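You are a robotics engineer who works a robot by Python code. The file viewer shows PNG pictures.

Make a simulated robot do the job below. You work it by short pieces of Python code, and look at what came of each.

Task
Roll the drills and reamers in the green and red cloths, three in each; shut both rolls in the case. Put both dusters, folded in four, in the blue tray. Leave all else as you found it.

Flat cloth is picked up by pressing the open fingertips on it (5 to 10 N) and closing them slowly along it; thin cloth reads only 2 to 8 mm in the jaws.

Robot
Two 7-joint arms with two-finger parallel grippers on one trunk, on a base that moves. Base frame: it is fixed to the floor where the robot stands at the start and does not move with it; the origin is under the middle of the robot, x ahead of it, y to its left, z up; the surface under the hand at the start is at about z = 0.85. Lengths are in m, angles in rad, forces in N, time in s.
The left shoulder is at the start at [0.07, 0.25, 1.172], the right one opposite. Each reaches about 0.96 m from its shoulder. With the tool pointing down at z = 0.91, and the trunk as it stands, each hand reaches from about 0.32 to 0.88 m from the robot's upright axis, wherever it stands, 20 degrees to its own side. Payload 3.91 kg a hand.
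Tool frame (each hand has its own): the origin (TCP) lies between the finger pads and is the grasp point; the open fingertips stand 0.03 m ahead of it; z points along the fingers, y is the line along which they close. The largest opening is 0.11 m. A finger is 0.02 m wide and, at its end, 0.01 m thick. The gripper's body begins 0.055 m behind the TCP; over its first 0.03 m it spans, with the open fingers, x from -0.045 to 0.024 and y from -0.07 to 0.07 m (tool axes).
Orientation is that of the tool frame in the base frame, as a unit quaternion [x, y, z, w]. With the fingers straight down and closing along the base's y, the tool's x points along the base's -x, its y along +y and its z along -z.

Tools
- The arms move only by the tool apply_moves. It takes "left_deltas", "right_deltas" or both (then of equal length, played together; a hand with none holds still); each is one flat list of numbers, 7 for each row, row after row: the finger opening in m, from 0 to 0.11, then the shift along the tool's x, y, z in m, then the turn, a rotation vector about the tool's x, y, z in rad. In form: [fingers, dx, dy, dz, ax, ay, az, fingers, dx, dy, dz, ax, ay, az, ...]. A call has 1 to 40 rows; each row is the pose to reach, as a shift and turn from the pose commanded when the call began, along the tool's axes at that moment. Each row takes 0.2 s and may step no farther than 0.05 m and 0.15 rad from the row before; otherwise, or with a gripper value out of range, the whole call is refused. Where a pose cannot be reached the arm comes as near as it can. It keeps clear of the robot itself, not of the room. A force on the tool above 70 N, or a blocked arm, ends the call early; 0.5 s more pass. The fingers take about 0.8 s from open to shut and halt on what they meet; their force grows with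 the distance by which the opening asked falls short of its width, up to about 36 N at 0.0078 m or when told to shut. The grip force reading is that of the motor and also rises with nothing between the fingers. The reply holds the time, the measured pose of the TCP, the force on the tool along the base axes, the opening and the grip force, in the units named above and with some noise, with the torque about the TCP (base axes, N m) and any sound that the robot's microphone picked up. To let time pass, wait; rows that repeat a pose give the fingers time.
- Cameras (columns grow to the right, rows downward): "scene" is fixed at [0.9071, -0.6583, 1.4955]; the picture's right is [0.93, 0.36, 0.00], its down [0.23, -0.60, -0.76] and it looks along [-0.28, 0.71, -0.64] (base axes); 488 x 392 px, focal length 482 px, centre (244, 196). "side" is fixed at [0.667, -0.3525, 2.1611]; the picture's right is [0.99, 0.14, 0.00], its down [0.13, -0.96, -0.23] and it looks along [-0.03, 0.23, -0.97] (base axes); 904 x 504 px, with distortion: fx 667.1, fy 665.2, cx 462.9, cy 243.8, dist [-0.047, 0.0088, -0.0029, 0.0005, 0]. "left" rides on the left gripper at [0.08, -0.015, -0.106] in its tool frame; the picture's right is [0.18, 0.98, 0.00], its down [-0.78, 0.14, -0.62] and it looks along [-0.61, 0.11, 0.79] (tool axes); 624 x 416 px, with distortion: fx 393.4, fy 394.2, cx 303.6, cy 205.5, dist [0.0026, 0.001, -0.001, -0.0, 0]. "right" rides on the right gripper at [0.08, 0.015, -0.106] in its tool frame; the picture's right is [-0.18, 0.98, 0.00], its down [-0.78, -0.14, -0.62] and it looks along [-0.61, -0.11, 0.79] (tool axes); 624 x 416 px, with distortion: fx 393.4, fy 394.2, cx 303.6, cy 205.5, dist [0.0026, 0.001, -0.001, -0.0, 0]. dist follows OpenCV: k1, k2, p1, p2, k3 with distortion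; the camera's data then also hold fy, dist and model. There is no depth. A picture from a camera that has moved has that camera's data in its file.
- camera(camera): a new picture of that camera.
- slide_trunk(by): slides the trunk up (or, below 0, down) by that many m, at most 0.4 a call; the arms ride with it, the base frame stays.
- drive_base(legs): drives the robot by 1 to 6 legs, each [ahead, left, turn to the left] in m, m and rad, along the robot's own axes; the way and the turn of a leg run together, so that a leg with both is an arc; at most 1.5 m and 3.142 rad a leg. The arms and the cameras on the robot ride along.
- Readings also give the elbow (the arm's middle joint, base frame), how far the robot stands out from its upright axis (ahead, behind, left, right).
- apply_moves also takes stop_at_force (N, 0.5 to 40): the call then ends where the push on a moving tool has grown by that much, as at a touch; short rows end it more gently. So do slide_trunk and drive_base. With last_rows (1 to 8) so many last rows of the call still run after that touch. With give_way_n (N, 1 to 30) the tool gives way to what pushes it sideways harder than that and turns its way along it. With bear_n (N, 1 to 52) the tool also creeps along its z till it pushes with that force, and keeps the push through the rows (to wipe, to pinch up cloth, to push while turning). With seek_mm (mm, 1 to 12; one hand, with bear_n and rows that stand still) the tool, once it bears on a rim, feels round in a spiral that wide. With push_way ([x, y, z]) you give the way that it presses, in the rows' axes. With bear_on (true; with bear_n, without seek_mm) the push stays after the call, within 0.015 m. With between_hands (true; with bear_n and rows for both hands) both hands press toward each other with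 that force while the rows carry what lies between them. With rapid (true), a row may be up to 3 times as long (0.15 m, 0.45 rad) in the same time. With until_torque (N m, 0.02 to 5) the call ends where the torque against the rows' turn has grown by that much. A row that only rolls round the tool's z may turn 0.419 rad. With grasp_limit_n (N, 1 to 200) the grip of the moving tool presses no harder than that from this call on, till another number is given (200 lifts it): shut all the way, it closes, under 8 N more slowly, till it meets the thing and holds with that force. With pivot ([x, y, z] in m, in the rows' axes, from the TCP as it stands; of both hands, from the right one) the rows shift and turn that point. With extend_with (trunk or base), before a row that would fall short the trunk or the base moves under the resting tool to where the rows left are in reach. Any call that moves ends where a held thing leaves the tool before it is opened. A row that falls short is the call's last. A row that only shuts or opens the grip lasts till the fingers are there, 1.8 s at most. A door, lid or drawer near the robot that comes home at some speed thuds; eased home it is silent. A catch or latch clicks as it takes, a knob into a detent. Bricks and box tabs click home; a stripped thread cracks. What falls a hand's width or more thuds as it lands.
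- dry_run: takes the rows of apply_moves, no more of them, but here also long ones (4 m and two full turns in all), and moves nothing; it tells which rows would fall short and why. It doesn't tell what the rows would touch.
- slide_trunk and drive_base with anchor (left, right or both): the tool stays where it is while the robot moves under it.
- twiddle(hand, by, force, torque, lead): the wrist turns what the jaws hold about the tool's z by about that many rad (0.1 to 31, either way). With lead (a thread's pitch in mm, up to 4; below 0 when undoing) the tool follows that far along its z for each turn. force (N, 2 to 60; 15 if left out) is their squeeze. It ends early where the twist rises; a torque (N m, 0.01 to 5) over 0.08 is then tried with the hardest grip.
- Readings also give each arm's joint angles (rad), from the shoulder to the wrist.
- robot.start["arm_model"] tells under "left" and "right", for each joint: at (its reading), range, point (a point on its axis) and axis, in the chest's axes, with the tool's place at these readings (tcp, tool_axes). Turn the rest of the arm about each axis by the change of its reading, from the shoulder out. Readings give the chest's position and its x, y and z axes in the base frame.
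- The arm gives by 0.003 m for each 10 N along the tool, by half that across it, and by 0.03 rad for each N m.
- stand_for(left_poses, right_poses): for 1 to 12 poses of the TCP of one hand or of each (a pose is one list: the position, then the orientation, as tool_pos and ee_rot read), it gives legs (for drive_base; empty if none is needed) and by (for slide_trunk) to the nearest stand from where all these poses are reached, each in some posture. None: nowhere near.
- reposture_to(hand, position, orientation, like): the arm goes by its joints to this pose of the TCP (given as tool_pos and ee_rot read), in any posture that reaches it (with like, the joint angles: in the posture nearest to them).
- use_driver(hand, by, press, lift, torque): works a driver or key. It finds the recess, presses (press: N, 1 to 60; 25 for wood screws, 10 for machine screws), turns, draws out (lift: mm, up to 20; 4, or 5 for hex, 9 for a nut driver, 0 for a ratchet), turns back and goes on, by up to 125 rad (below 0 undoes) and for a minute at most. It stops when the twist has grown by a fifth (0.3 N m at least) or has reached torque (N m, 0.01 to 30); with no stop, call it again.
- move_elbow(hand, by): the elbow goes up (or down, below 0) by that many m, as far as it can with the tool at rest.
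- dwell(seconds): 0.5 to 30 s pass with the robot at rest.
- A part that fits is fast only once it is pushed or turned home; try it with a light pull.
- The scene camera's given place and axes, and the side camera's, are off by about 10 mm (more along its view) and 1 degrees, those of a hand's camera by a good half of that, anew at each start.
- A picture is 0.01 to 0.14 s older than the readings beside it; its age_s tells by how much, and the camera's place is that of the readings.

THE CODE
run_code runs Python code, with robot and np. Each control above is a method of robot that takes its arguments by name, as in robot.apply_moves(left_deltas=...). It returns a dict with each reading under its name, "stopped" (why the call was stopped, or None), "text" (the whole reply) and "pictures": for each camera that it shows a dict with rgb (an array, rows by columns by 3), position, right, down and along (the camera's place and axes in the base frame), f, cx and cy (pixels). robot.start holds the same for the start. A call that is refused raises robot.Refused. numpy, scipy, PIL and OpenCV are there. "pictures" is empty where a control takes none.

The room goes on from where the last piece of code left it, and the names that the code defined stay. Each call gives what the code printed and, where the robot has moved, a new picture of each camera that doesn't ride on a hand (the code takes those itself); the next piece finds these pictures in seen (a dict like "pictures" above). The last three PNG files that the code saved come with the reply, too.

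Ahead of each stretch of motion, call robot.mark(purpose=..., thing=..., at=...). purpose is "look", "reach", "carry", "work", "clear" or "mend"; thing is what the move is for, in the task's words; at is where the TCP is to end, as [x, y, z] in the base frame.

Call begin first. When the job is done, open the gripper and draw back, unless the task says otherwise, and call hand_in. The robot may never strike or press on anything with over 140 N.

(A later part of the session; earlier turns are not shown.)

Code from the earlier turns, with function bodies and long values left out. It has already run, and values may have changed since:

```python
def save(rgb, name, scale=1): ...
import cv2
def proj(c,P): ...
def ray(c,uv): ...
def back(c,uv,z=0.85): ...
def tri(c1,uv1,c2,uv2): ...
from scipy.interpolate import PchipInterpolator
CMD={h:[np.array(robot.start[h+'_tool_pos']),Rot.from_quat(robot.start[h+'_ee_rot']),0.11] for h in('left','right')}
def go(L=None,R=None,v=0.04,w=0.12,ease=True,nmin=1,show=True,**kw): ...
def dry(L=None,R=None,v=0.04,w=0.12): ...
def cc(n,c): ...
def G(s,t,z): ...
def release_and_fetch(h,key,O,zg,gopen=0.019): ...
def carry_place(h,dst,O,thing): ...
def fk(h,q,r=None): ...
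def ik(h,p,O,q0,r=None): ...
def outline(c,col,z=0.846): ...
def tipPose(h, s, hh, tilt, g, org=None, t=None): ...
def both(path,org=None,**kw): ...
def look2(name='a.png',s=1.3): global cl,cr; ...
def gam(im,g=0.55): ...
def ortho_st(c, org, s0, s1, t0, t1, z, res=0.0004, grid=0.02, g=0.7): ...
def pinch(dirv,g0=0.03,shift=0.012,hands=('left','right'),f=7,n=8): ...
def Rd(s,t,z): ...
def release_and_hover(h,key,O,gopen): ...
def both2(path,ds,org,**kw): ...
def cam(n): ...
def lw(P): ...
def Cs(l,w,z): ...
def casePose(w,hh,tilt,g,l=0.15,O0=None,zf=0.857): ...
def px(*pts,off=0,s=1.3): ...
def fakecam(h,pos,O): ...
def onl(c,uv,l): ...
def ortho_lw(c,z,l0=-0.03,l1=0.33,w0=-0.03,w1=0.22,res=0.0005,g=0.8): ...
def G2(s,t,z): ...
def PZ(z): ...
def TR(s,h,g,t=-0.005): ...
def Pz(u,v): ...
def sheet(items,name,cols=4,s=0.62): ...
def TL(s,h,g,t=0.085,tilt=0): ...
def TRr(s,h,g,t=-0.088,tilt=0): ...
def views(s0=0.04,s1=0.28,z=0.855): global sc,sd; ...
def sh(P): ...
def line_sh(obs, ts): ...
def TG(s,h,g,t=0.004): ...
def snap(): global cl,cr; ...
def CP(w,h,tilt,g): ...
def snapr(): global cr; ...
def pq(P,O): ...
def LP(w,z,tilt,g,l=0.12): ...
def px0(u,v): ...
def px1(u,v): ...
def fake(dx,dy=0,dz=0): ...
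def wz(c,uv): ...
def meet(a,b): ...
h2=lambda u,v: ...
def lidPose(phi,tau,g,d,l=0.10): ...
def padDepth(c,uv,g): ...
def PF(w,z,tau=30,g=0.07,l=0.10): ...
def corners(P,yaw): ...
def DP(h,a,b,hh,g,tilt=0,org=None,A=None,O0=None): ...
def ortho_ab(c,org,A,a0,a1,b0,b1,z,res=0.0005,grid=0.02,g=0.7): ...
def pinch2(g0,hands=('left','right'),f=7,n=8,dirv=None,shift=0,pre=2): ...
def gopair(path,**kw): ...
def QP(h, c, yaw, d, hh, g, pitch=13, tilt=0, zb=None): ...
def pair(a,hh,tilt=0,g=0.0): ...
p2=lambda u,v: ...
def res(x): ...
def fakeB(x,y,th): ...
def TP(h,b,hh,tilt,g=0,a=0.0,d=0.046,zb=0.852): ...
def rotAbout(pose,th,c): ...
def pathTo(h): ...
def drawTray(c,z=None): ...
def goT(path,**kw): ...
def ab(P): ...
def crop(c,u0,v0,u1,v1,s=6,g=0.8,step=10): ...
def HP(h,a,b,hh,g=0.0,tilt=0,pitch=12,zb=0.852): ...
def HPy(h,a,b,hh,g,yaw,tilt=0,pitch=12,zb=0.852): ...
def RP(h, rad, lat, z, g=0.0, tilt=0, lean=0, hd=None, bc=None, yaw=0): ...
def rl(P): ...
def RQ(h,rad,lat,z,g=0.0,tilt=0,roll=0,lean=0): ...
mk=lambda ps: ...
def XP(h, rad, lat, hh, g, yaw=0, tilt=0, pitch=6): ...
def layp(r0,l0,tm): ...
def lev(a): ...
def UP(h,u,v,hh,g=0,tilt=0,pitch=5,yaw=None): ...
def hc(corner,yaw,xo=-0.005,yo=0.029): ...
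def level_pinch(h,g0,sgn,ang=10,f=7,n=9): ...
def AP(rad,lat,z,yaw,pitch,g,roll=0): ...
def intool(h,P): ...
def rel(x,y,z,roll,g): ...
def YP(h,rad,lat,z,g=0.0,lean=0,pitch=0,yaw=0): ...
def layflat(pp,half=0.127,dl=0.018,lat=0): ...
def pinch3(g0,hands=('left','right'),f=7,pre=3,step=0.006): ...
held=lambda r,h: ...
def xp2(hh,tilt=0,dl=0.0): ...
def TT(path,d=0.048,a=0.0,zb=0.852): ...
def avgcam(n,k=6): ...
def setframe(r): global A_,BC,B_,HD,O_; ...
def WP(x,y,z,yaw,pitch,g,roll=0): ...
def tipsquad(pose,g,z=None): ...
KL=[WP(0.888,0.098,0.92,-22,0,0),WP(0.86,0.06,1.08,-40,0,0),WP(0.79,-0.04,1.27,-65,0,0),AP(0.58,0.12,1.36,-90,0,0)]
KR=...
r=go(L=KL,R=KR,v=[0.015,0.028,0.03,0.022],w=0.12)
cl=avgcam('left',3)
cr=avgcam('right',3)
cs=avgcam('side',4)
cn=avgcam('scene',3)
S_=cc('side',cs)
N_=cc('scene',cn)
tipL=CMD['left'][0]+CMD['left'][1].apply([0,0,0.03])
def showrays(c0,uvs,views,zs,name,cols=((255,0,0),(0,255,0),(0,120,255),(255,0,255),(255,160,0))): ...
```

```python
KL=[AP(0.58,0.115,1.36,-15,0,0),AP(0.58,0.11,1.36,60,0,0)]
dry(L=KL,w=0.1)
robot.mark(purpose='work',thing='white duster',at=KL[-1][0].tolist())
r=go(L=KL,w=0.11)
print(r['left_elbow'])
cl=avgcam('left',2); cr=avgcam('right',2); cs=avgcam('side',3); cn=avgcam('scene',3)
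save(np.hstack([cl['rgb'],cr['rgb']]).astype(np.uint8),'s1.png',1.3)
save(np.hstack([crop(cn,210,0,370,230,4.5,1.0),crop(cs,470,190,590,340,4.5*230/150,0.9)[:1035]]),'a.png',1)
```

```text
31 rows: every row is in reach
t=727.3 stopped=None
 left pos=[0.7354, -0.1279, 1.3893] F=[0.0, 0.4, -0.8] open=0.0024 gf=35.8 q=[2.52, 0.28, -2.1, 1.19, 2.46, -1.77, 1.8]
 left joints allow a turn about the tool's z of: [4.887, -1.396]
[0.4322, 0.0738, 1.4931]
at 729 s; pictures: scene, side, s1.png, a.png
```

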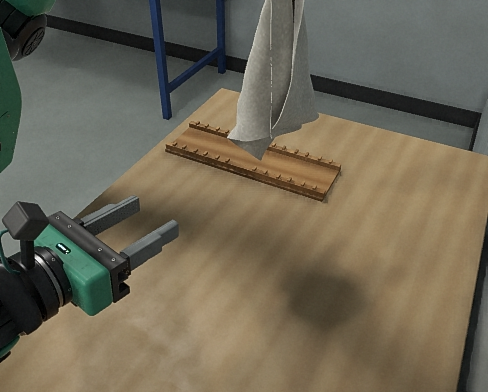

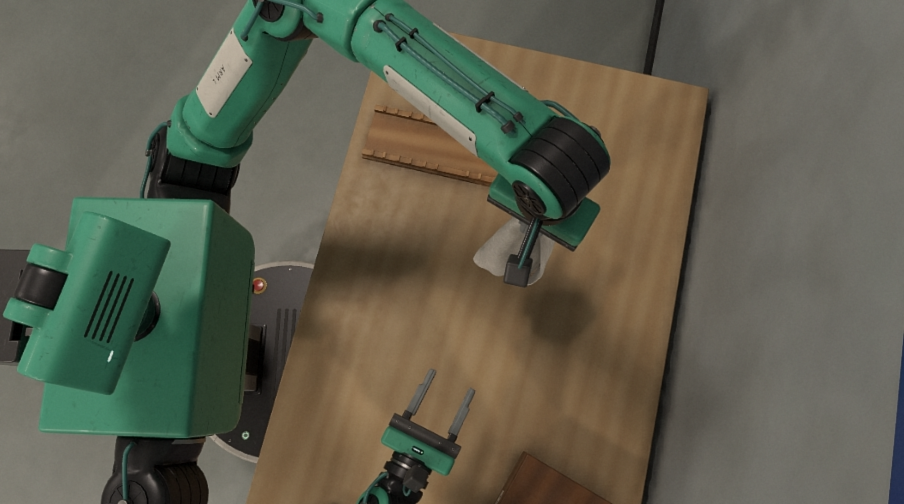

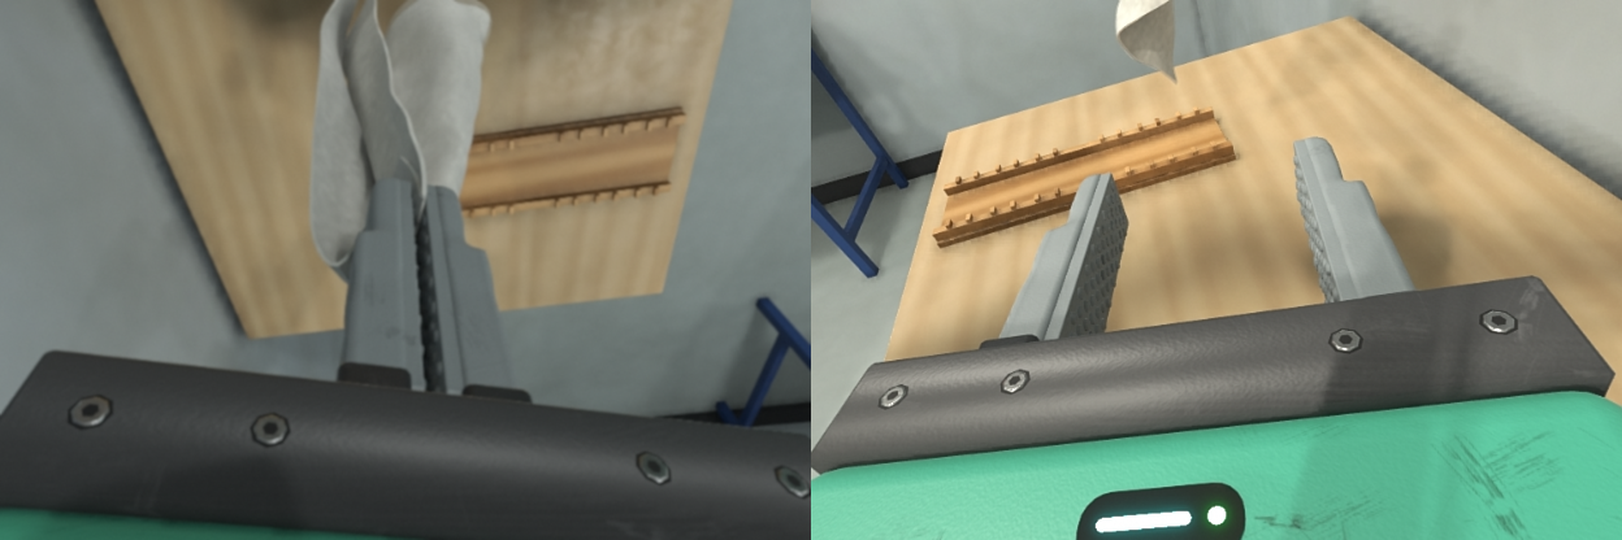

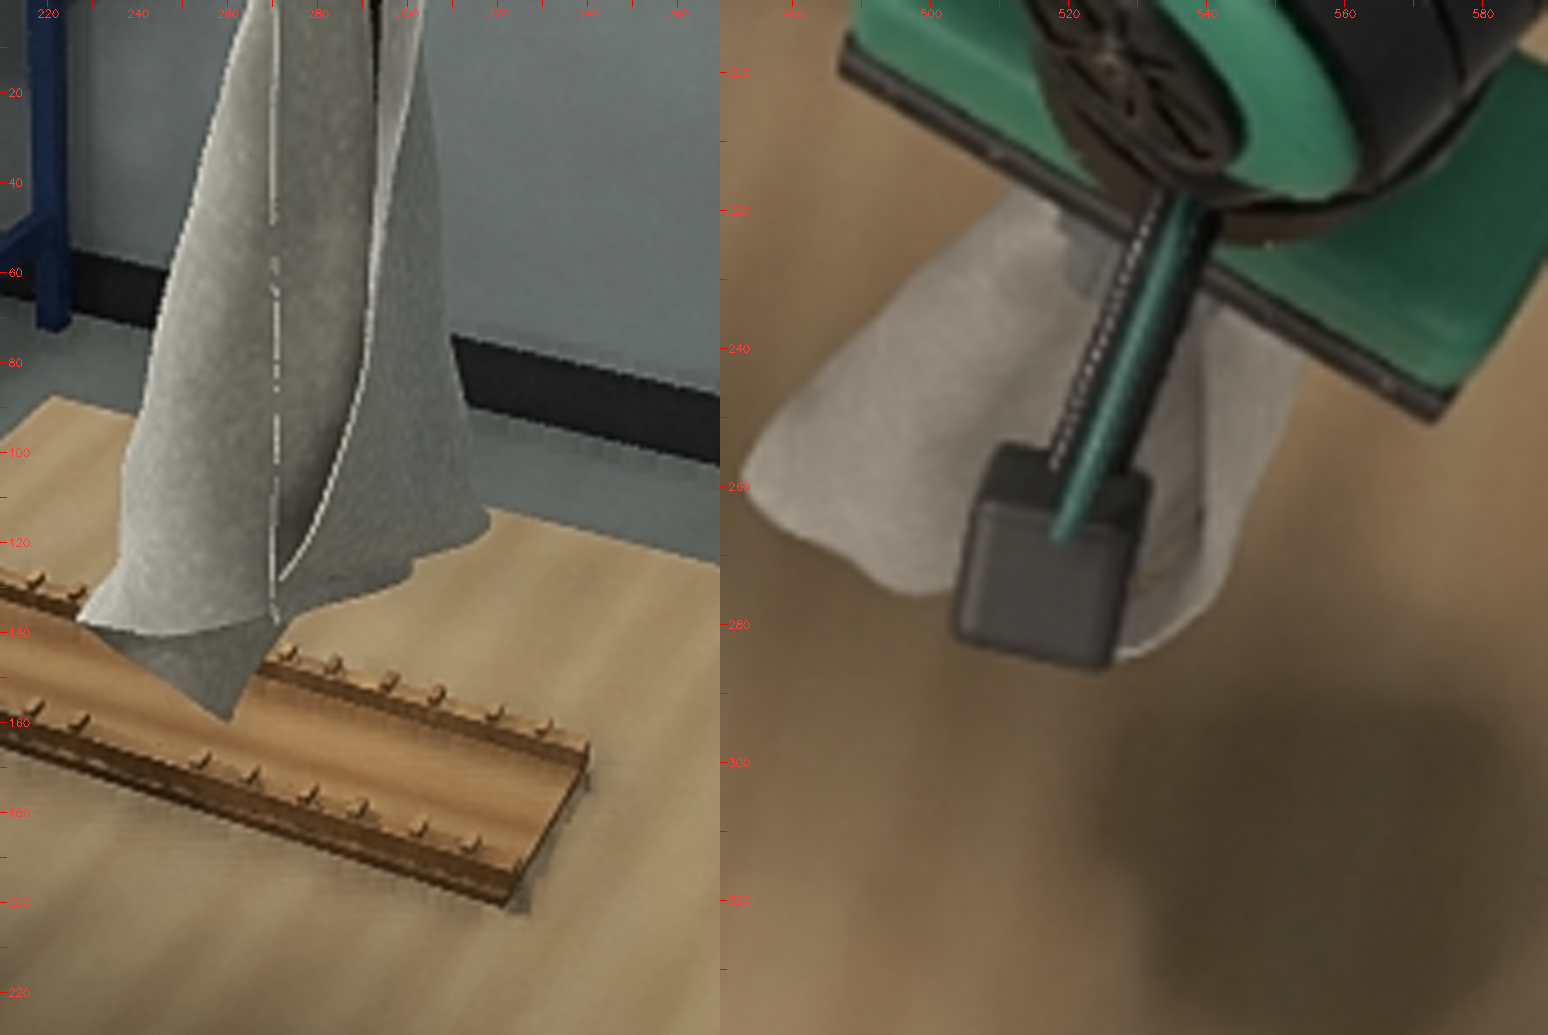

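```python
S_=cc('side',cs); N_=cc('scene',cn)
print('bottom tip',rl(tri(cr,np.array([[281,63]]),N_,np.array([[260.5,159.5]]))))
tipL=CMD['left'][0]+CMD['left'][1].apply([0,0,0.03]); print('tip',rl(tipL),proj(S_,tipL),proj(N_,tipL))
showrays(N_,[(271,137),(271.5,128),(283,113),(291,80),(297,25)],[(S_,(490,220,570,310,9)),(cl,(220,0,400,220,4.5))],np.arange(1.06,1.33,0.02),'a.png')
save(crop(cn,240,80,330,170,10,1.0),'b.png',1)
```

```text
bottom tip [[0.5498 0.1355 1.0449 0.0143]]
tip [[0.58 0.11 1.36]] [[527.00705486 226.63644224]] [[290.99227684 -69.07477231]]
at 729 s; pictures: a.png, b.png
```

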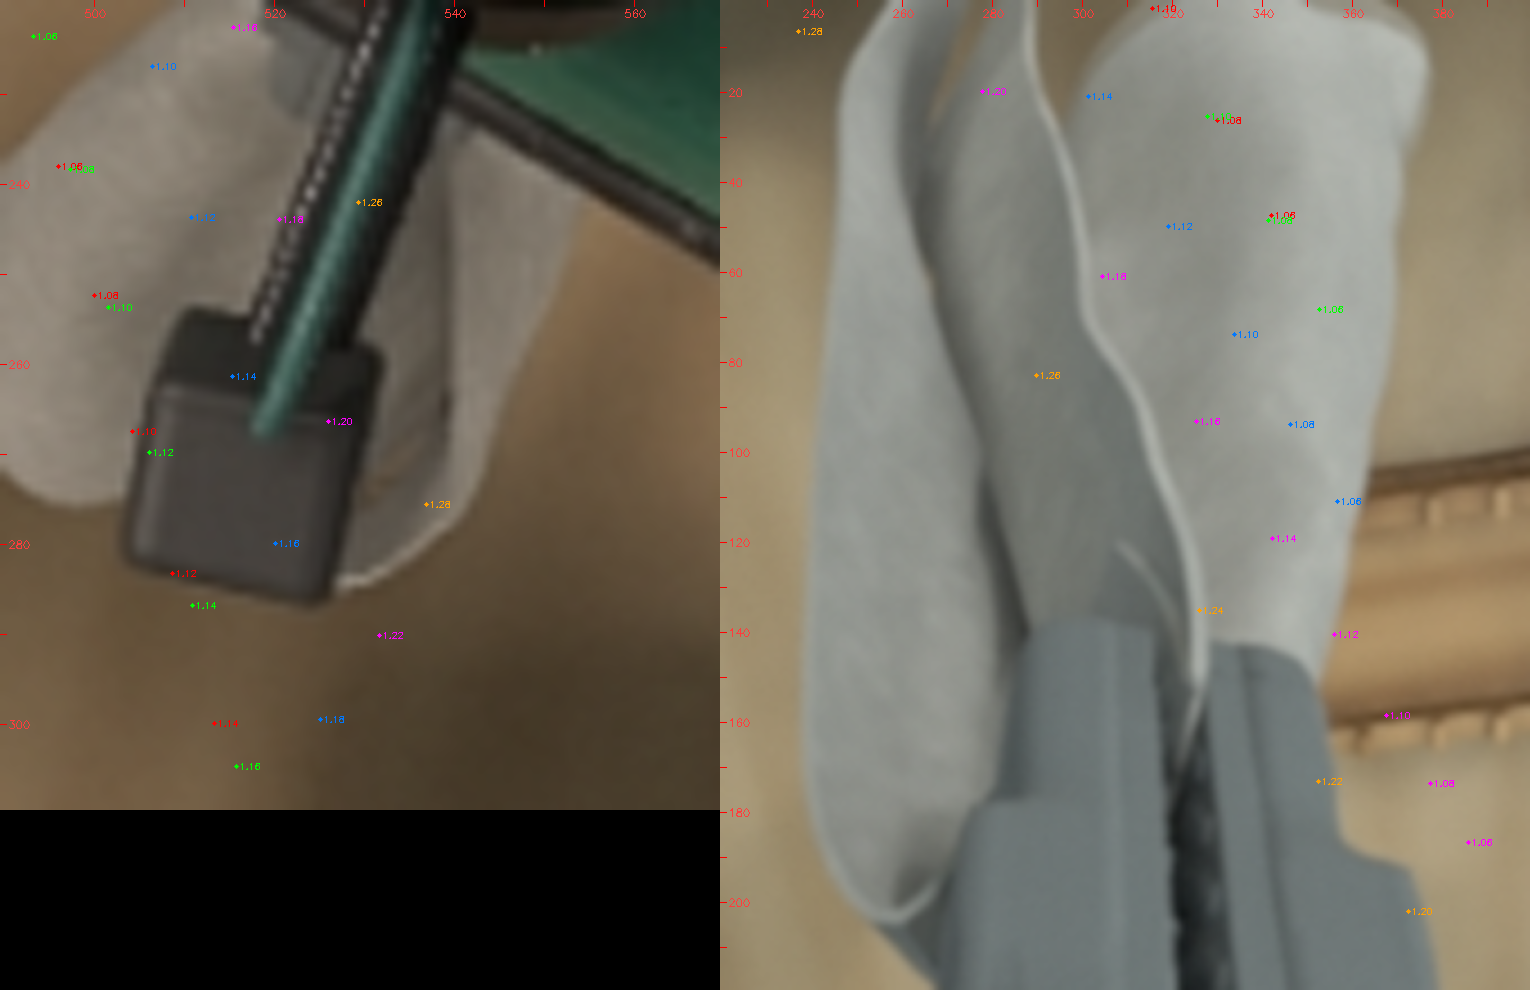

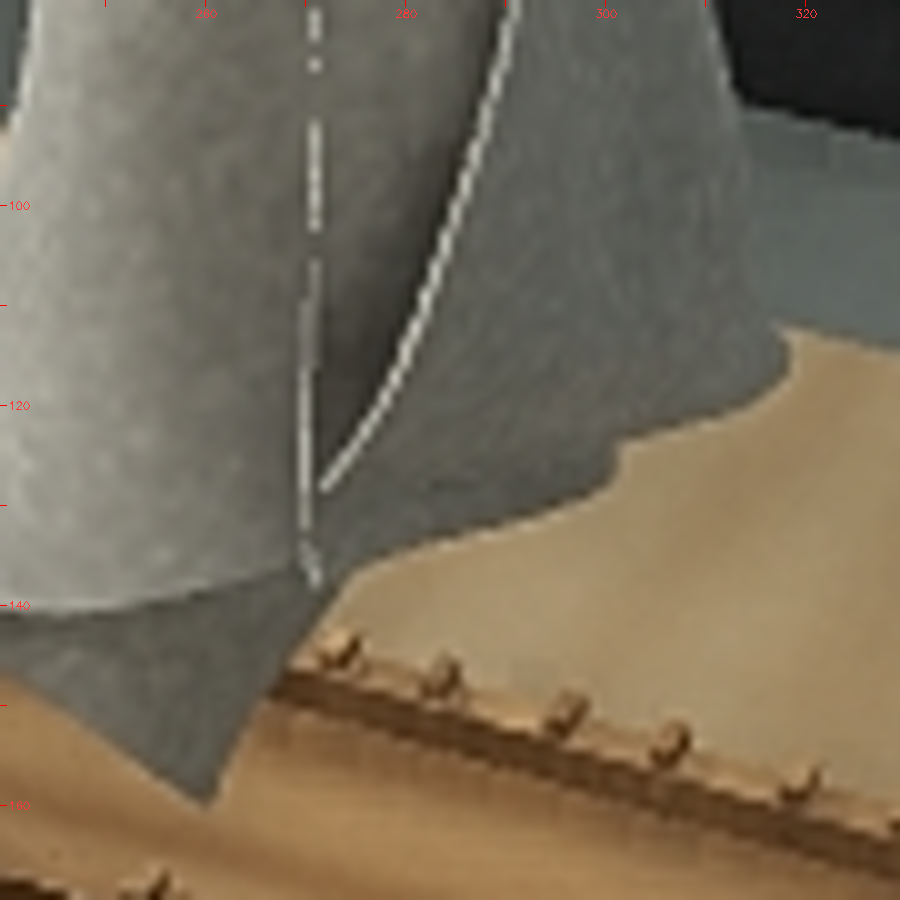

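```python
for uv,z in (((291,80),1.215),((283,113),1.165),((271.5,128),1.138),((271,137),1.12),((270.5,70),1.21)):
    print(uv,rl(back(N_,np.array([uv],float),z)))
E=rl(back(N_,np.array([[291,80.]]),1.215))[0]
def LV(rad,lat,z,hdg,g,pitch=-86,roll=0): return AP(rad,lat,z,hdg-180,pitch,g,roll)
hd=72; u=np.array([np.cos(np.radians(hd)),np.sin(np.radians(hd))])
q=E[:2]-0.06*u
P=LV(q[0],q[1],1.185,hd,0.036)
print(q); dry(R=[P])
robot.mark(purpose='reach',thing='white duster',at=P[0].tolist())
r=go(R=[P],v=0.03)
cl=avgcam('left',2); cr=avgcam('right',3); cs=avgcam('side',3); cn=avgcam('scene',3)
save(gam(cr['rgb'],1.0),'a.png',2.2); save(crop(cn,190,20,350,200,5,1.0),'b.png',1)
```

```text
(291, 80) [[0.6003 0.0625 1.215 ]]
(283, 113) [[0.5926 0.0697 1.165 ]]
(271.5, 128) [[0.5784 0.0733 1.138 ]]
(271, 137) [[0.5773 0.0791 1.12  ]]
(270.5, 70) [[0.5697 0.0904 1.21  ]]
[0.58175898 0.00543661]
5 rows: every row is in reach
t=730.4 stopped=None
 right pos=[0.7435, -0.2624, 1.1874] F=[-0.4, -1.5, 1.6] open=0.0356 gf=0.1 q=[1.6, 0.86, -1.55, 2.02, -0.81, 0.13, -0.73]
 right joints allow a turn about the tool's z of: [5.76, -2.618]
at 731 s; pictures: scene, side, a.png, b.png
```

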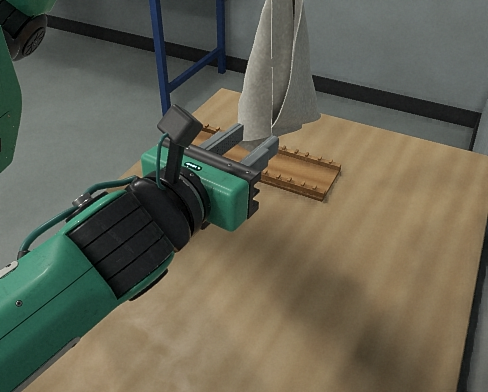

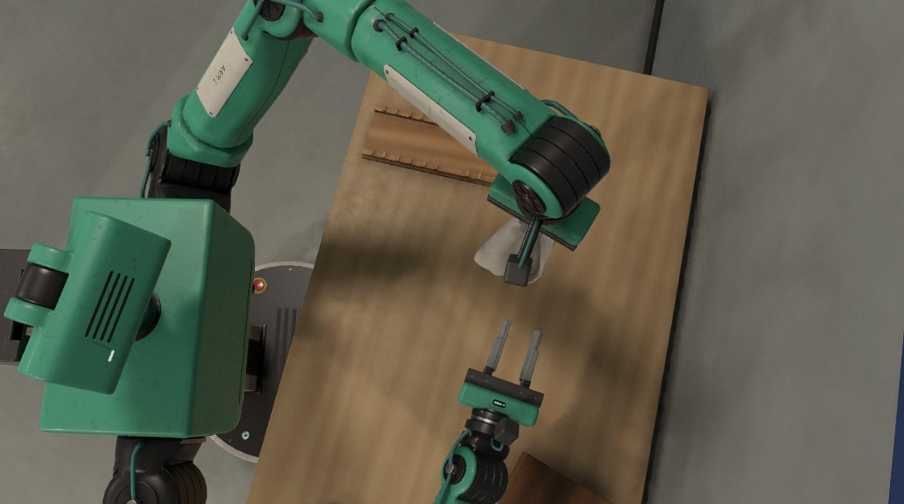

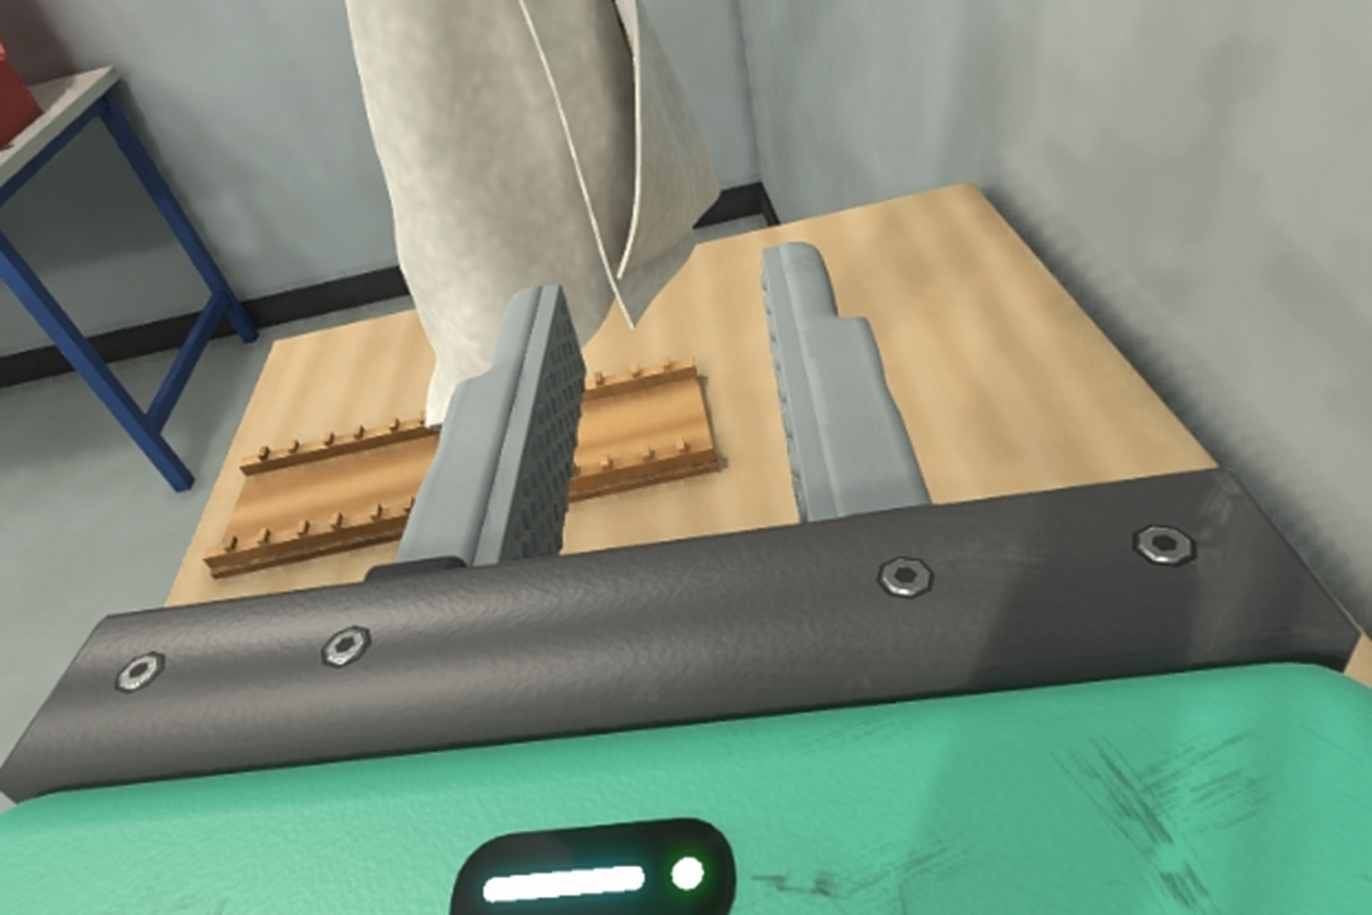

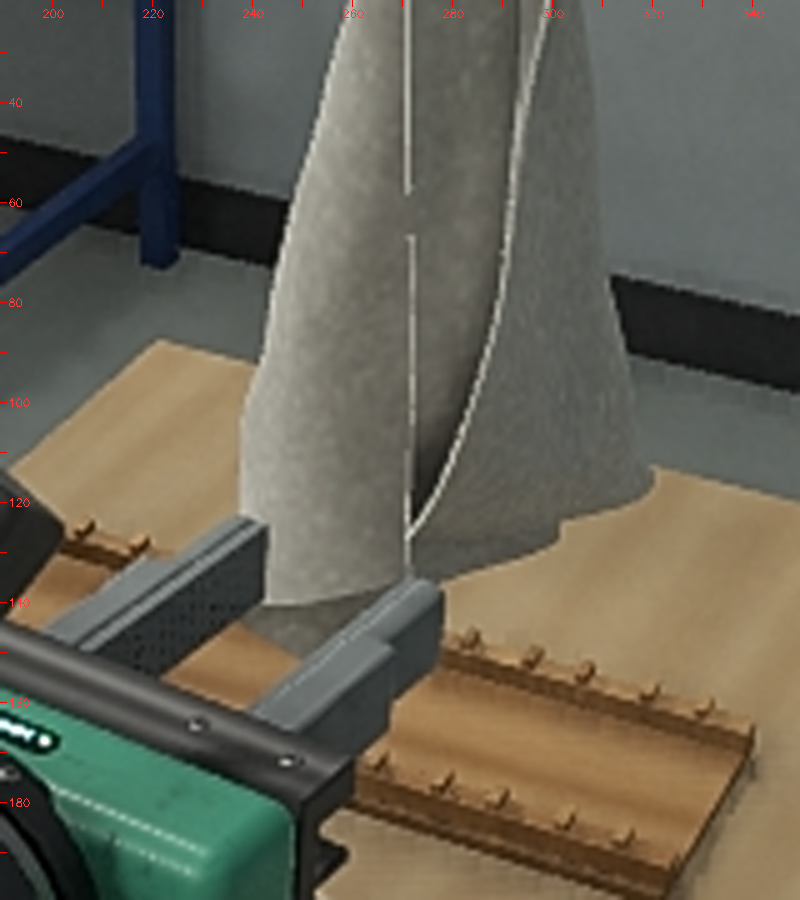

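```python
N_=cc('scene',cn); S_=cc('side',cs)
p,O,g=CMD['right']; g=0.0356
fi=np.array([p+O.apply([0.009,s*g/2,0.03]) for s in (-1,1)])
print('pred scene',proj(N_,fi),'right',proj(cr,fi),'side',proj(S_,fi))
obs=np.array([[242.5,124],[271.5,135.3]]); off=(obs-proj(N_,fi)).mean(0); print(off)
def curve(pts,n=200):
    pts=np.array(pts,float); t=np.r_[0,np.cumsum(np.linalg.norm(np.diff(pts,axis=0),axis=1))]
    return PchipInterpolator(t,pts)(np.linspace(0,t[-1],n))
eB_s=np.array([[298.5,20],[293.5,45],[291,70],[287.5,88],[283,103],[278,117],[271.5,127]])-off
eB_r=np.array([[632,0],[637,60],[638,130],[637,190],[631,235],[620,277]])/2.2
eD_s=np.array([[271,20],[271.5,70],[272,100],[271,125],[271.5,137]])-off
eD_r=np.array([[520,0],[548,70],[573,150],[592,220],[612,280],[633,328]])/2.2
for nm,es,er in (('B',eB_s,eB_r),('D',eD_s,eD_r)):
    cs_=curve(es)
    for q in er:
        T=tri(cr,np.tile(q,(200,1)),N_,cs_); i=T[:,3].argmin()
        print(nm,q.round(0),rl(T[i]),intool(T[i,:3],'right') if False else O.inv().apply(T[i,:3]-p).round(4),i)
print(rl(tri(cr,eB_r[-1:],N_,eB_s[-1:])),rl(tri(cr,eD_r[-1:],N_,eD_s[-1:])))
save(np.hstack([crop(cr,230,0,340,160,6.5,1.1),crop(cs,490,250,560,350,10.4,0.9)]),'a.png',1)
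```

```text
pred scene [[250.51736541 113.30302505]
 [277.70666521 122.87404327]] right [[256.70243163 131.45821482]
 [344.08101063 116.56781303]] side [[504.37574799 320.84194294]
 [527.86050922 328.83200007]]
[-7.11201531 11.56146584]
B [287.   0.] [[0.6034 0.0742 1.2213 0.    ]] [ 0.0413 -0.0007  0.0994] 113
B [290.  27.] [[6.016e-01 7.330e-02 1.209e+00 2.000e-04]] [ 0.0289 -0.0021  0.0989] 131
B [290.  59.] [[5.9850e-01 7.3600e-02 1.1934e+00 1.0000e-04]] [ 0.0133 -0.0051  0.0992] 152
B [290.  86.] [[5.9520e-01 7.4300e-02 1.1786e+00 3.0000e-04]] [-0.0016 -0.0085  0.0999] 171
B [287. 107.] [[5.9120e-01 7.5100e-02 1.1669e+00 3.0000e-04]] [-0.0133 -0.0126  0.1003] 186
B [282. 126.] [[5.8590e-01 7.7500e-02 1.1553e+00 6.0000e-04]] [-0.0248 -0.0184  0.1017] 199
D [236.   0.] [[5.8040e-01 8.3200e-02 1.2255e+00 3.0000e-04]] [ 0.0455 -0.0253  0.1006] 91
D [249.  32.] [[5.8210e-01 8.1600e-02 1.2103e+00 1.0000e-04]] [ 0.0303 -0.0232  0.1006] 112
D [260.  68.] [[0.5832 0.0832 1.1899 0.    ]] [ 0.01   -0.0227  0.1039] 137
D [269. 100.] [[5.8340e-01 8.4300e-02 1.1701e+00 2.0000e-04]] [-0.0096 -0.0228  0.1064] 160
D [278. 127.] [[5.8440e-01 8.2700e-02 1.1517e+00 4.0000e-04]] [-0.0281 -0.0214  0.1064] 183
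D [288. 149.] [[0.5862 0.0798 1.1379 0.0023]] [-0.042  -0.0188  0.1052] 199
[[5.8590e-01 7.7500e-02 1.1553e+00 6.0000e-04]] [[0.5862 0.0798 1.1379 0.0023]]
at 731 s; pictures: a.png
```

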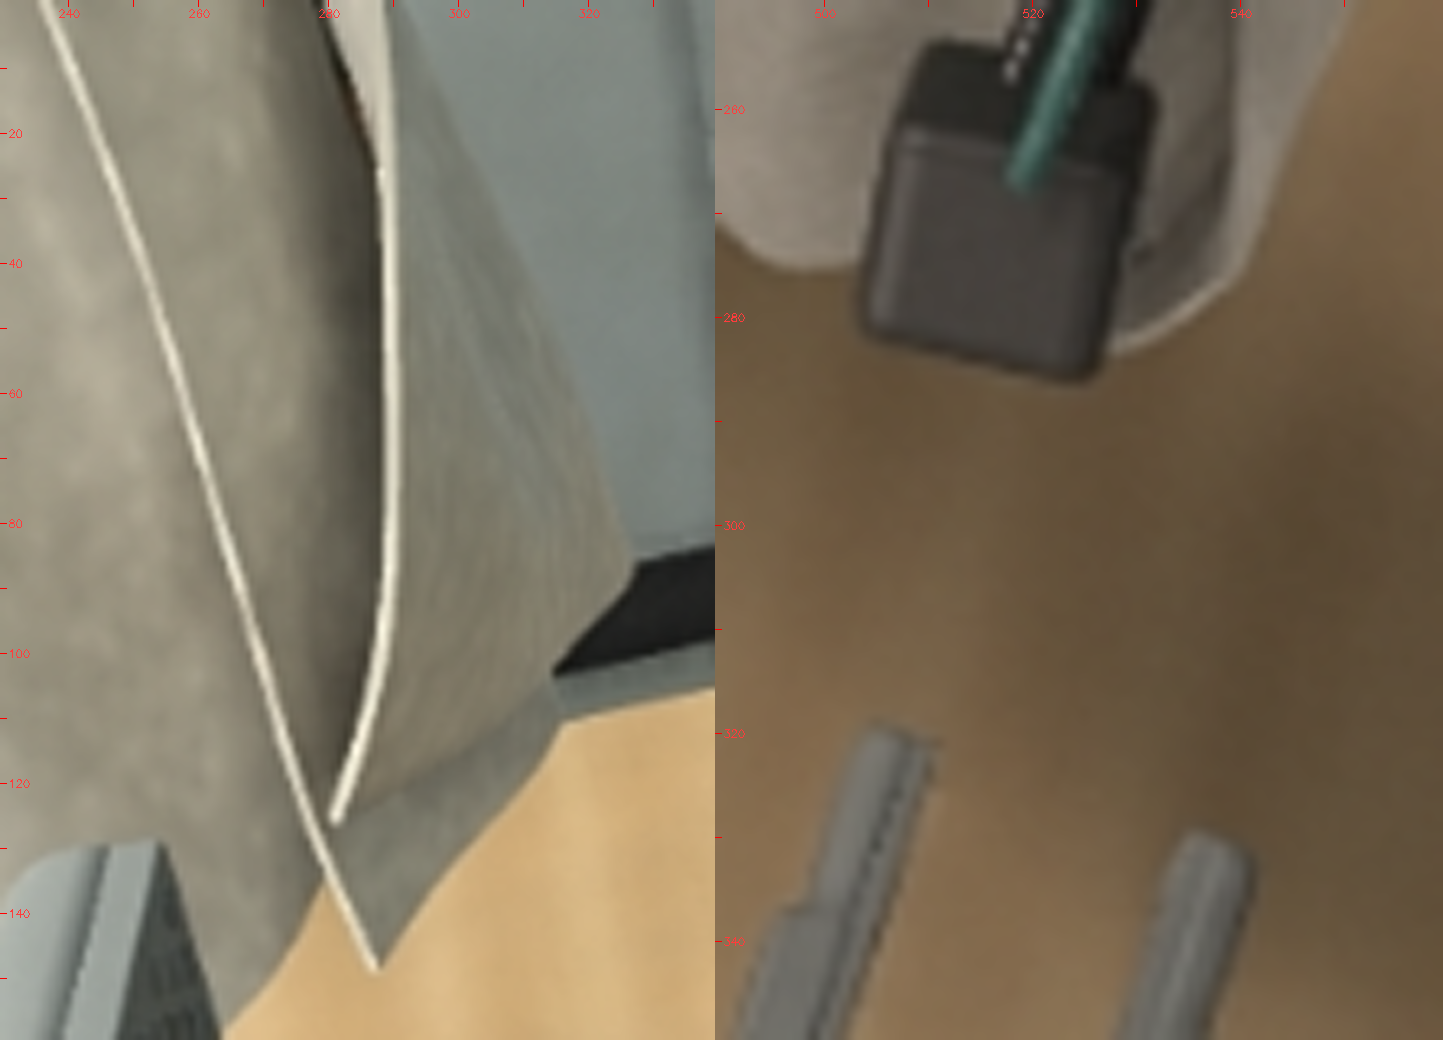

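```python
bB_s=curve(np.array([[271.5,127.5],[285,126],[301,124],[312,121],[319,117]])-off)
bD_s=curve(np.array([[271.5,137],[285,133.5],[295,130.5],[301,126.5]])-off)
for nm,cs_,er in (('B',bB_s,[[291,120],[303,112],[315,104],[321,96],[327,88]]),('D',bD_s,[[294,138],[303,128],[312,118],[316,110]])):
    for q in np.array(er,float):
        T=tri(cr,np.tile(q,(200,1)),N_,cs_); i=T[:,3].argmin()
        print(nm,q,np.round(rl(T[i])[0],4).tolist(),O.inv().apply(T[i,:3]-p).round(4),i)
for hd in (55,45,35):
    print(hd); dry(R=[LV(0.585,0.06,1.2,hd,0.03),LV(0.605,0.095,1.168,hd,0.03)])
```

```text
B [291. 120.] [0.5919, 0.0756, 1.1578, 0.0] [-0.0223 -0.0121  0.1016] 18
B [303. 112.] [0.6, 0.0754, 1.1604, 0.0] [-0.0195 -0.0043  0.1037] 44
B [315. 104.] [0.608, 0.0751, 1.163, 0.0] [-0.0168  0.0034  0.1057] 70
B [321.  96.] [0.6236, 0.1141, 1.1463, 0.0] [-0.0305  0.0062  0.1487] 135
B [327.  88.] [0.6325, 0.126, 1.1445, 0.0] [-0.0313  0.011   0.1628] 168
D [294. 138.] [0.593, 0.0856, 1.1391, 0.0] [-0.0402 -0.0141  0.1127] 38
D [303. 128.] [0.602, 0.094, 1.1389, 0.0] [-0.0397 -0.0081  0.1235] 90
D [312. 118.] [0.6114, 0.1023, 1.139, 0.0] [-0.0388 -0.0018  0.1343] 143
D [316. 110.] [0.6169, 0.1087, 1.1402, 0.0] [-0.0371  0.0015  0.1419] 179
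55
5 rows: every row is in reach
45
6 rows: every row is in reach
35
8 rows: every row is in reach
at 731 s; pictures: scene, side
```

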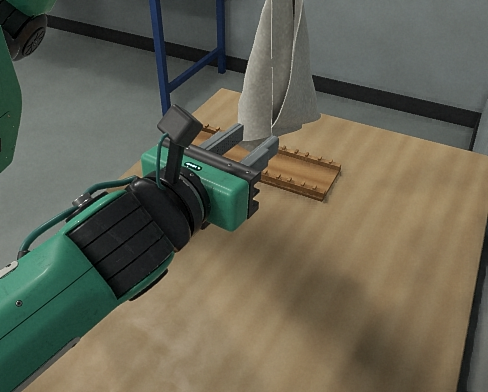

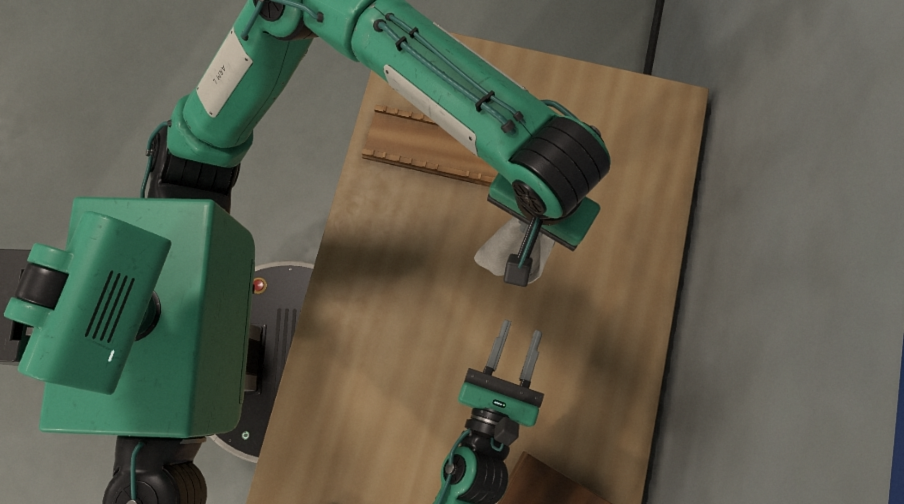

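```python
hd=55; fw=np.array([np.cos(np.radians(hd)),np.sin(np.radians(hd))]); rt=np.array([fw[1],-fw[0]])
def GW(al,pe,z,g): 
    q=al*fw+pe*rt; return LV(q[0],q[1],z,hd,g,pitch=-88)
r=go(R=[GW(0.385,0.458,1.215,0.026)],v=0.025,w=0.08)
cr=avgcam('right',3); cn=avgcam('scene',3); cs=avgcam('side',2)
save(gam(cr['rgb'],1.0),'a.png',2.2); save(np.hstack([crop(cn,220,10,340,160,6,1.0),crop(cs,480,240,570,340,9,0.9)]),'b.png',1)
```

```text
t=733.0 stopped=None
 right pos=[0.7438, -0.2104, 1.2168] F=[-0.5, -1.5, 1.1] open=0.0277 gf=0.0 q=[2.17, 0.58, -2.14, 2.1, -0.44, -0.51, -0.71]
 right joints allow a turn about the tool's z of: [6.283, -2.793]
at 733 s; pictures: scene, side, a.png, b.png
```

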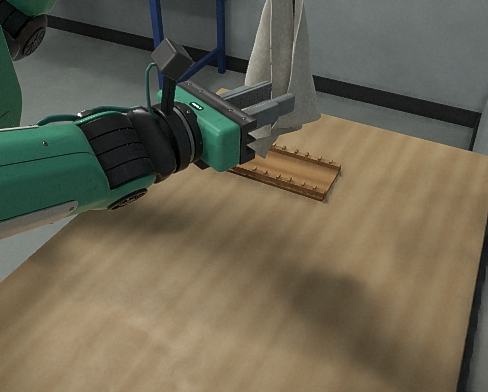

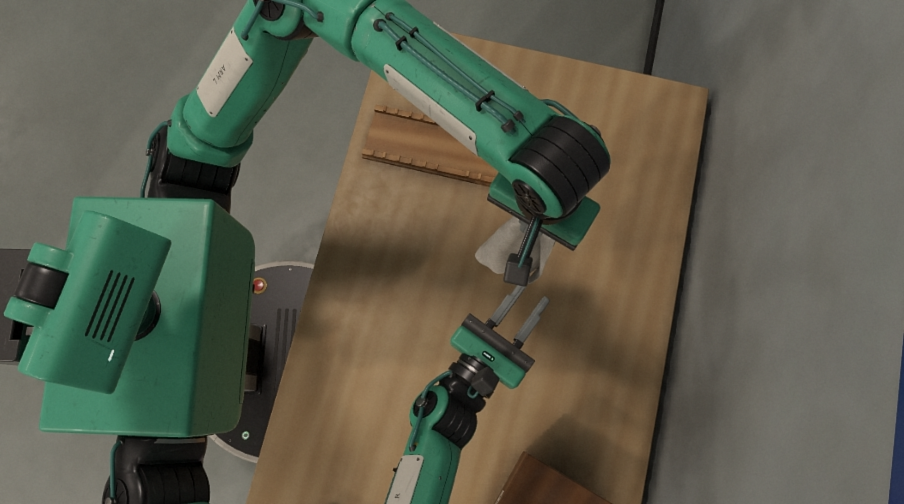

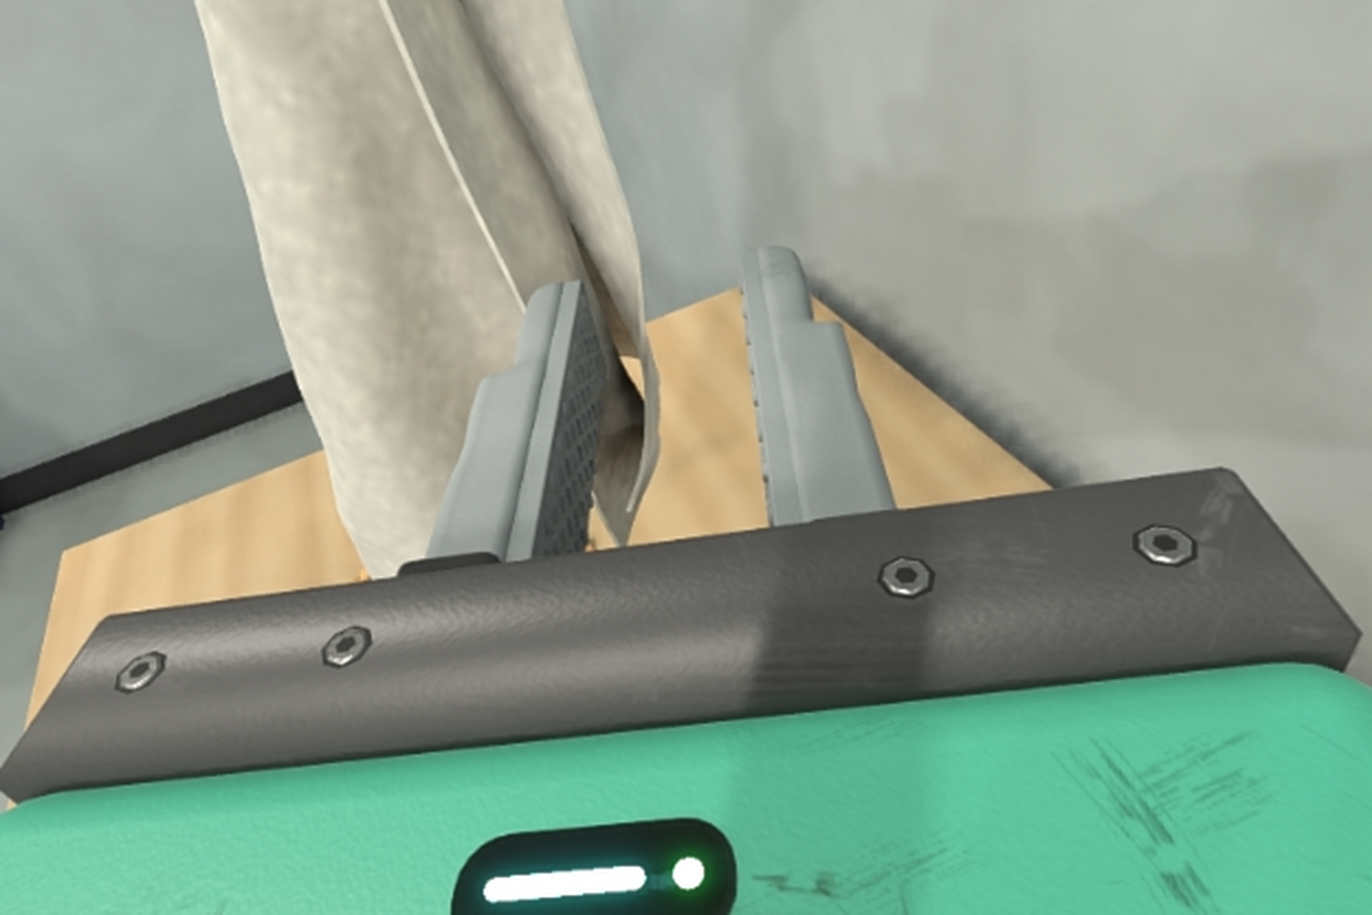

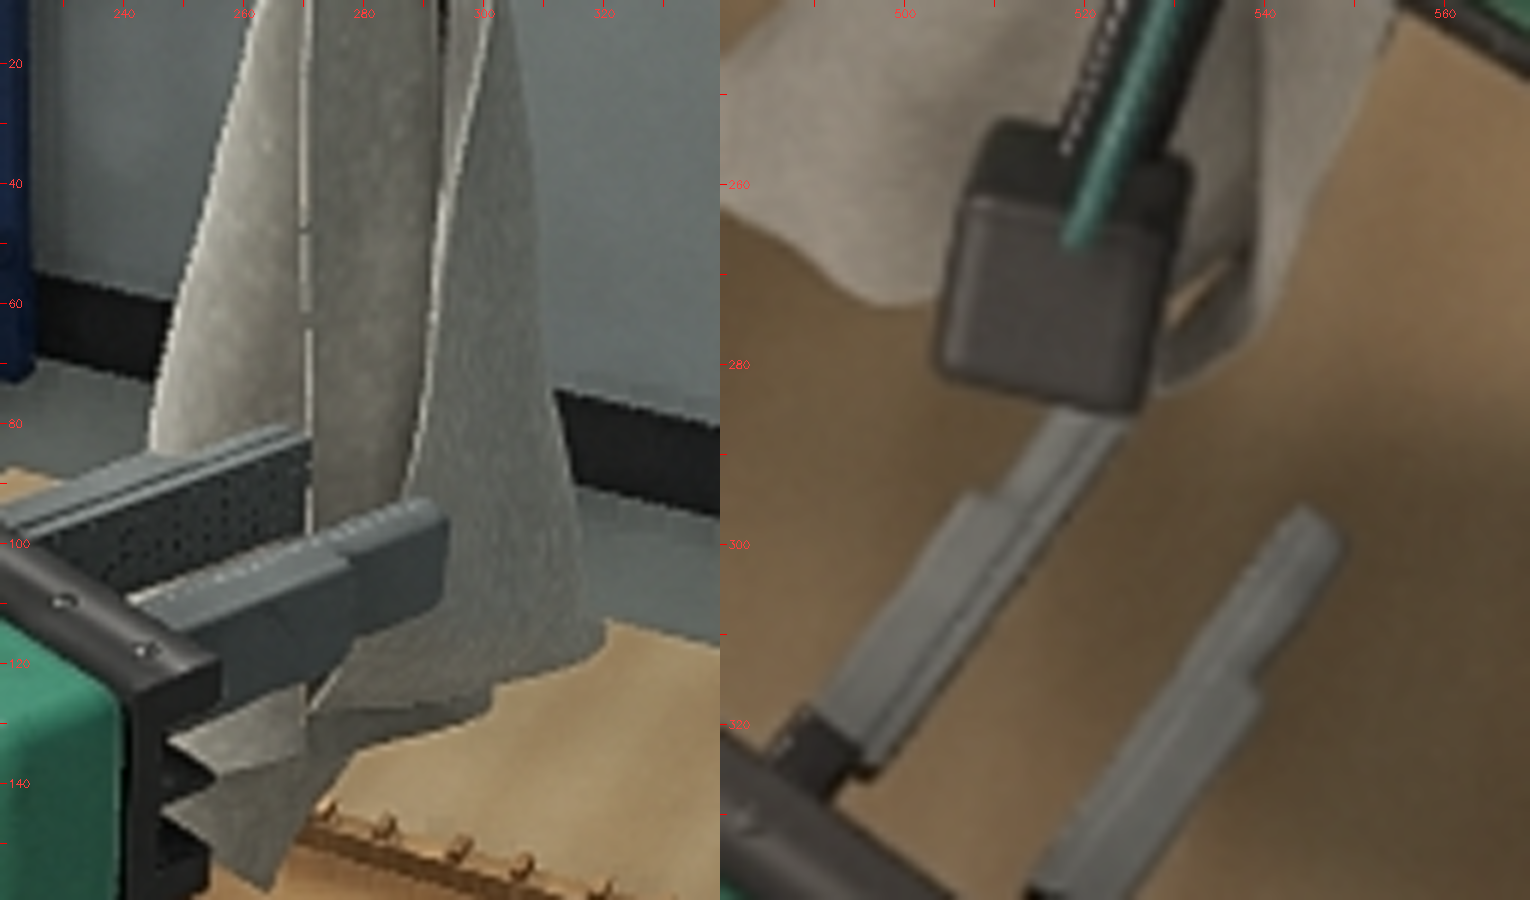

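```python
p,O,g=CMD['right']
def attool(c,uv,zt):
    p0,v=ray(c,np.atleast_2d(np.array(uv,float))); p0=O.inv().apply(p0-p); v=O.inv().apply(v); t=(zt-p0[2])/v[:,2]; return (p0+v*t[:,None]).round(4)
print('D',attool(cr,np.array([[455,165],[490,240],[525,310],[595,495],[622,545]])/2.2,0.046))
print('B',attool(cr,np.array([[610,150],[632,230],[642,320],[646,400],[641,465],[628,511]])/2.2,0.049))
print('finger',attool(cr,np.array([[535,290],[581,281],[744,252],[795,250]])/2.2,0.03))
N_=cc('scene',cn); fi=np.array([p+O.apply([0.009,s*0.0277/2,0.03]) for s in (-1,1)])
obs=np.array([[271,82],[289,92.5]]); off=(obs-proj(N_,fi)).mean(0); print(off,obs-proj(N_,fi))
T=tri(cr,np.array([[628,511]])/2.2,N_,np.array([[270.5,128.5]])-off); print(rl(T),O.inv().apply(T[0,:3]-p))
```

```text
D [[ 0.0303 -0.0344  0.046 ]
 [ 0.015  -0.0325  0.046 ]
 [-0.0011 -0.0301  0.046 ]
 [-0.0529 -0.0277  0.046 ]
 [-0.0706 -0.0248  0.046 ]]
B [[ 0.0268 -0.0059  0.049 ]
 [ 0.0107 -0.0052  0.049 ]
 [-0.0094 -0.0072  0.049 ]
 [-0.0298 -0.0104  0.049 ]
 [-0.0482 -0.0154  0.049 ]
 [-0.0621 -0.0215  0.049 ]]
finger [[ 0.0107 -0.0227  0.03  ]
 [ 0.0109 -0.0139  0.03  ]
 [ 0.0112  0.0159  0.03  ]
 [ 0.0099  0.0248  0.03  ]]
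[-6.61260684 10.99502537] [[-7.22835021 10.19914412]
 [-5.99686348 11.79090661]]
[[0.5855 0.0733 1.1562 0.0024]] [-0.05834556 -0.02041452  0.04287367]
at 733 s; pictures: none, as the robot has not moved
```

```python
K=[GW(0.412,0.458,1.215,0.026),GW(0.434,0.458,1.208,0.026),GW(0.434,0.454,1.171,0.022)]
robot.mark(purpose='reach',thing='white duster',at=K[-1][0].tolist())
r=go(R=K,v=[0.012,0.009,0.009],w=0.08)
cr=avgcam('right',3); cn=avgcam('scene',3); cs=avgcam('side',2)
save(gam(cr['rgb'],1.0),'a.png',2.2); save(np.hstack([crop(cn,220,10,340,160,6,1.0),crop(cs,480,220,570,320,9,0.9)]),'b.png',1)
```

```text
t=736.0 stopped=None
 right pos=[0.7638, -0.1663, 1.1727] F=[-0.2, -1.5, 1.3] open=0.0218 gf=0.1 q=[2.03, 0.47, -2.11, 2.0, -0.48, -0.56, -0.73]
 right joints allow a turn about the tool's z of: [6.283, -2.793]
at 737 s; pictures: scene, side, a.png, b.png
```

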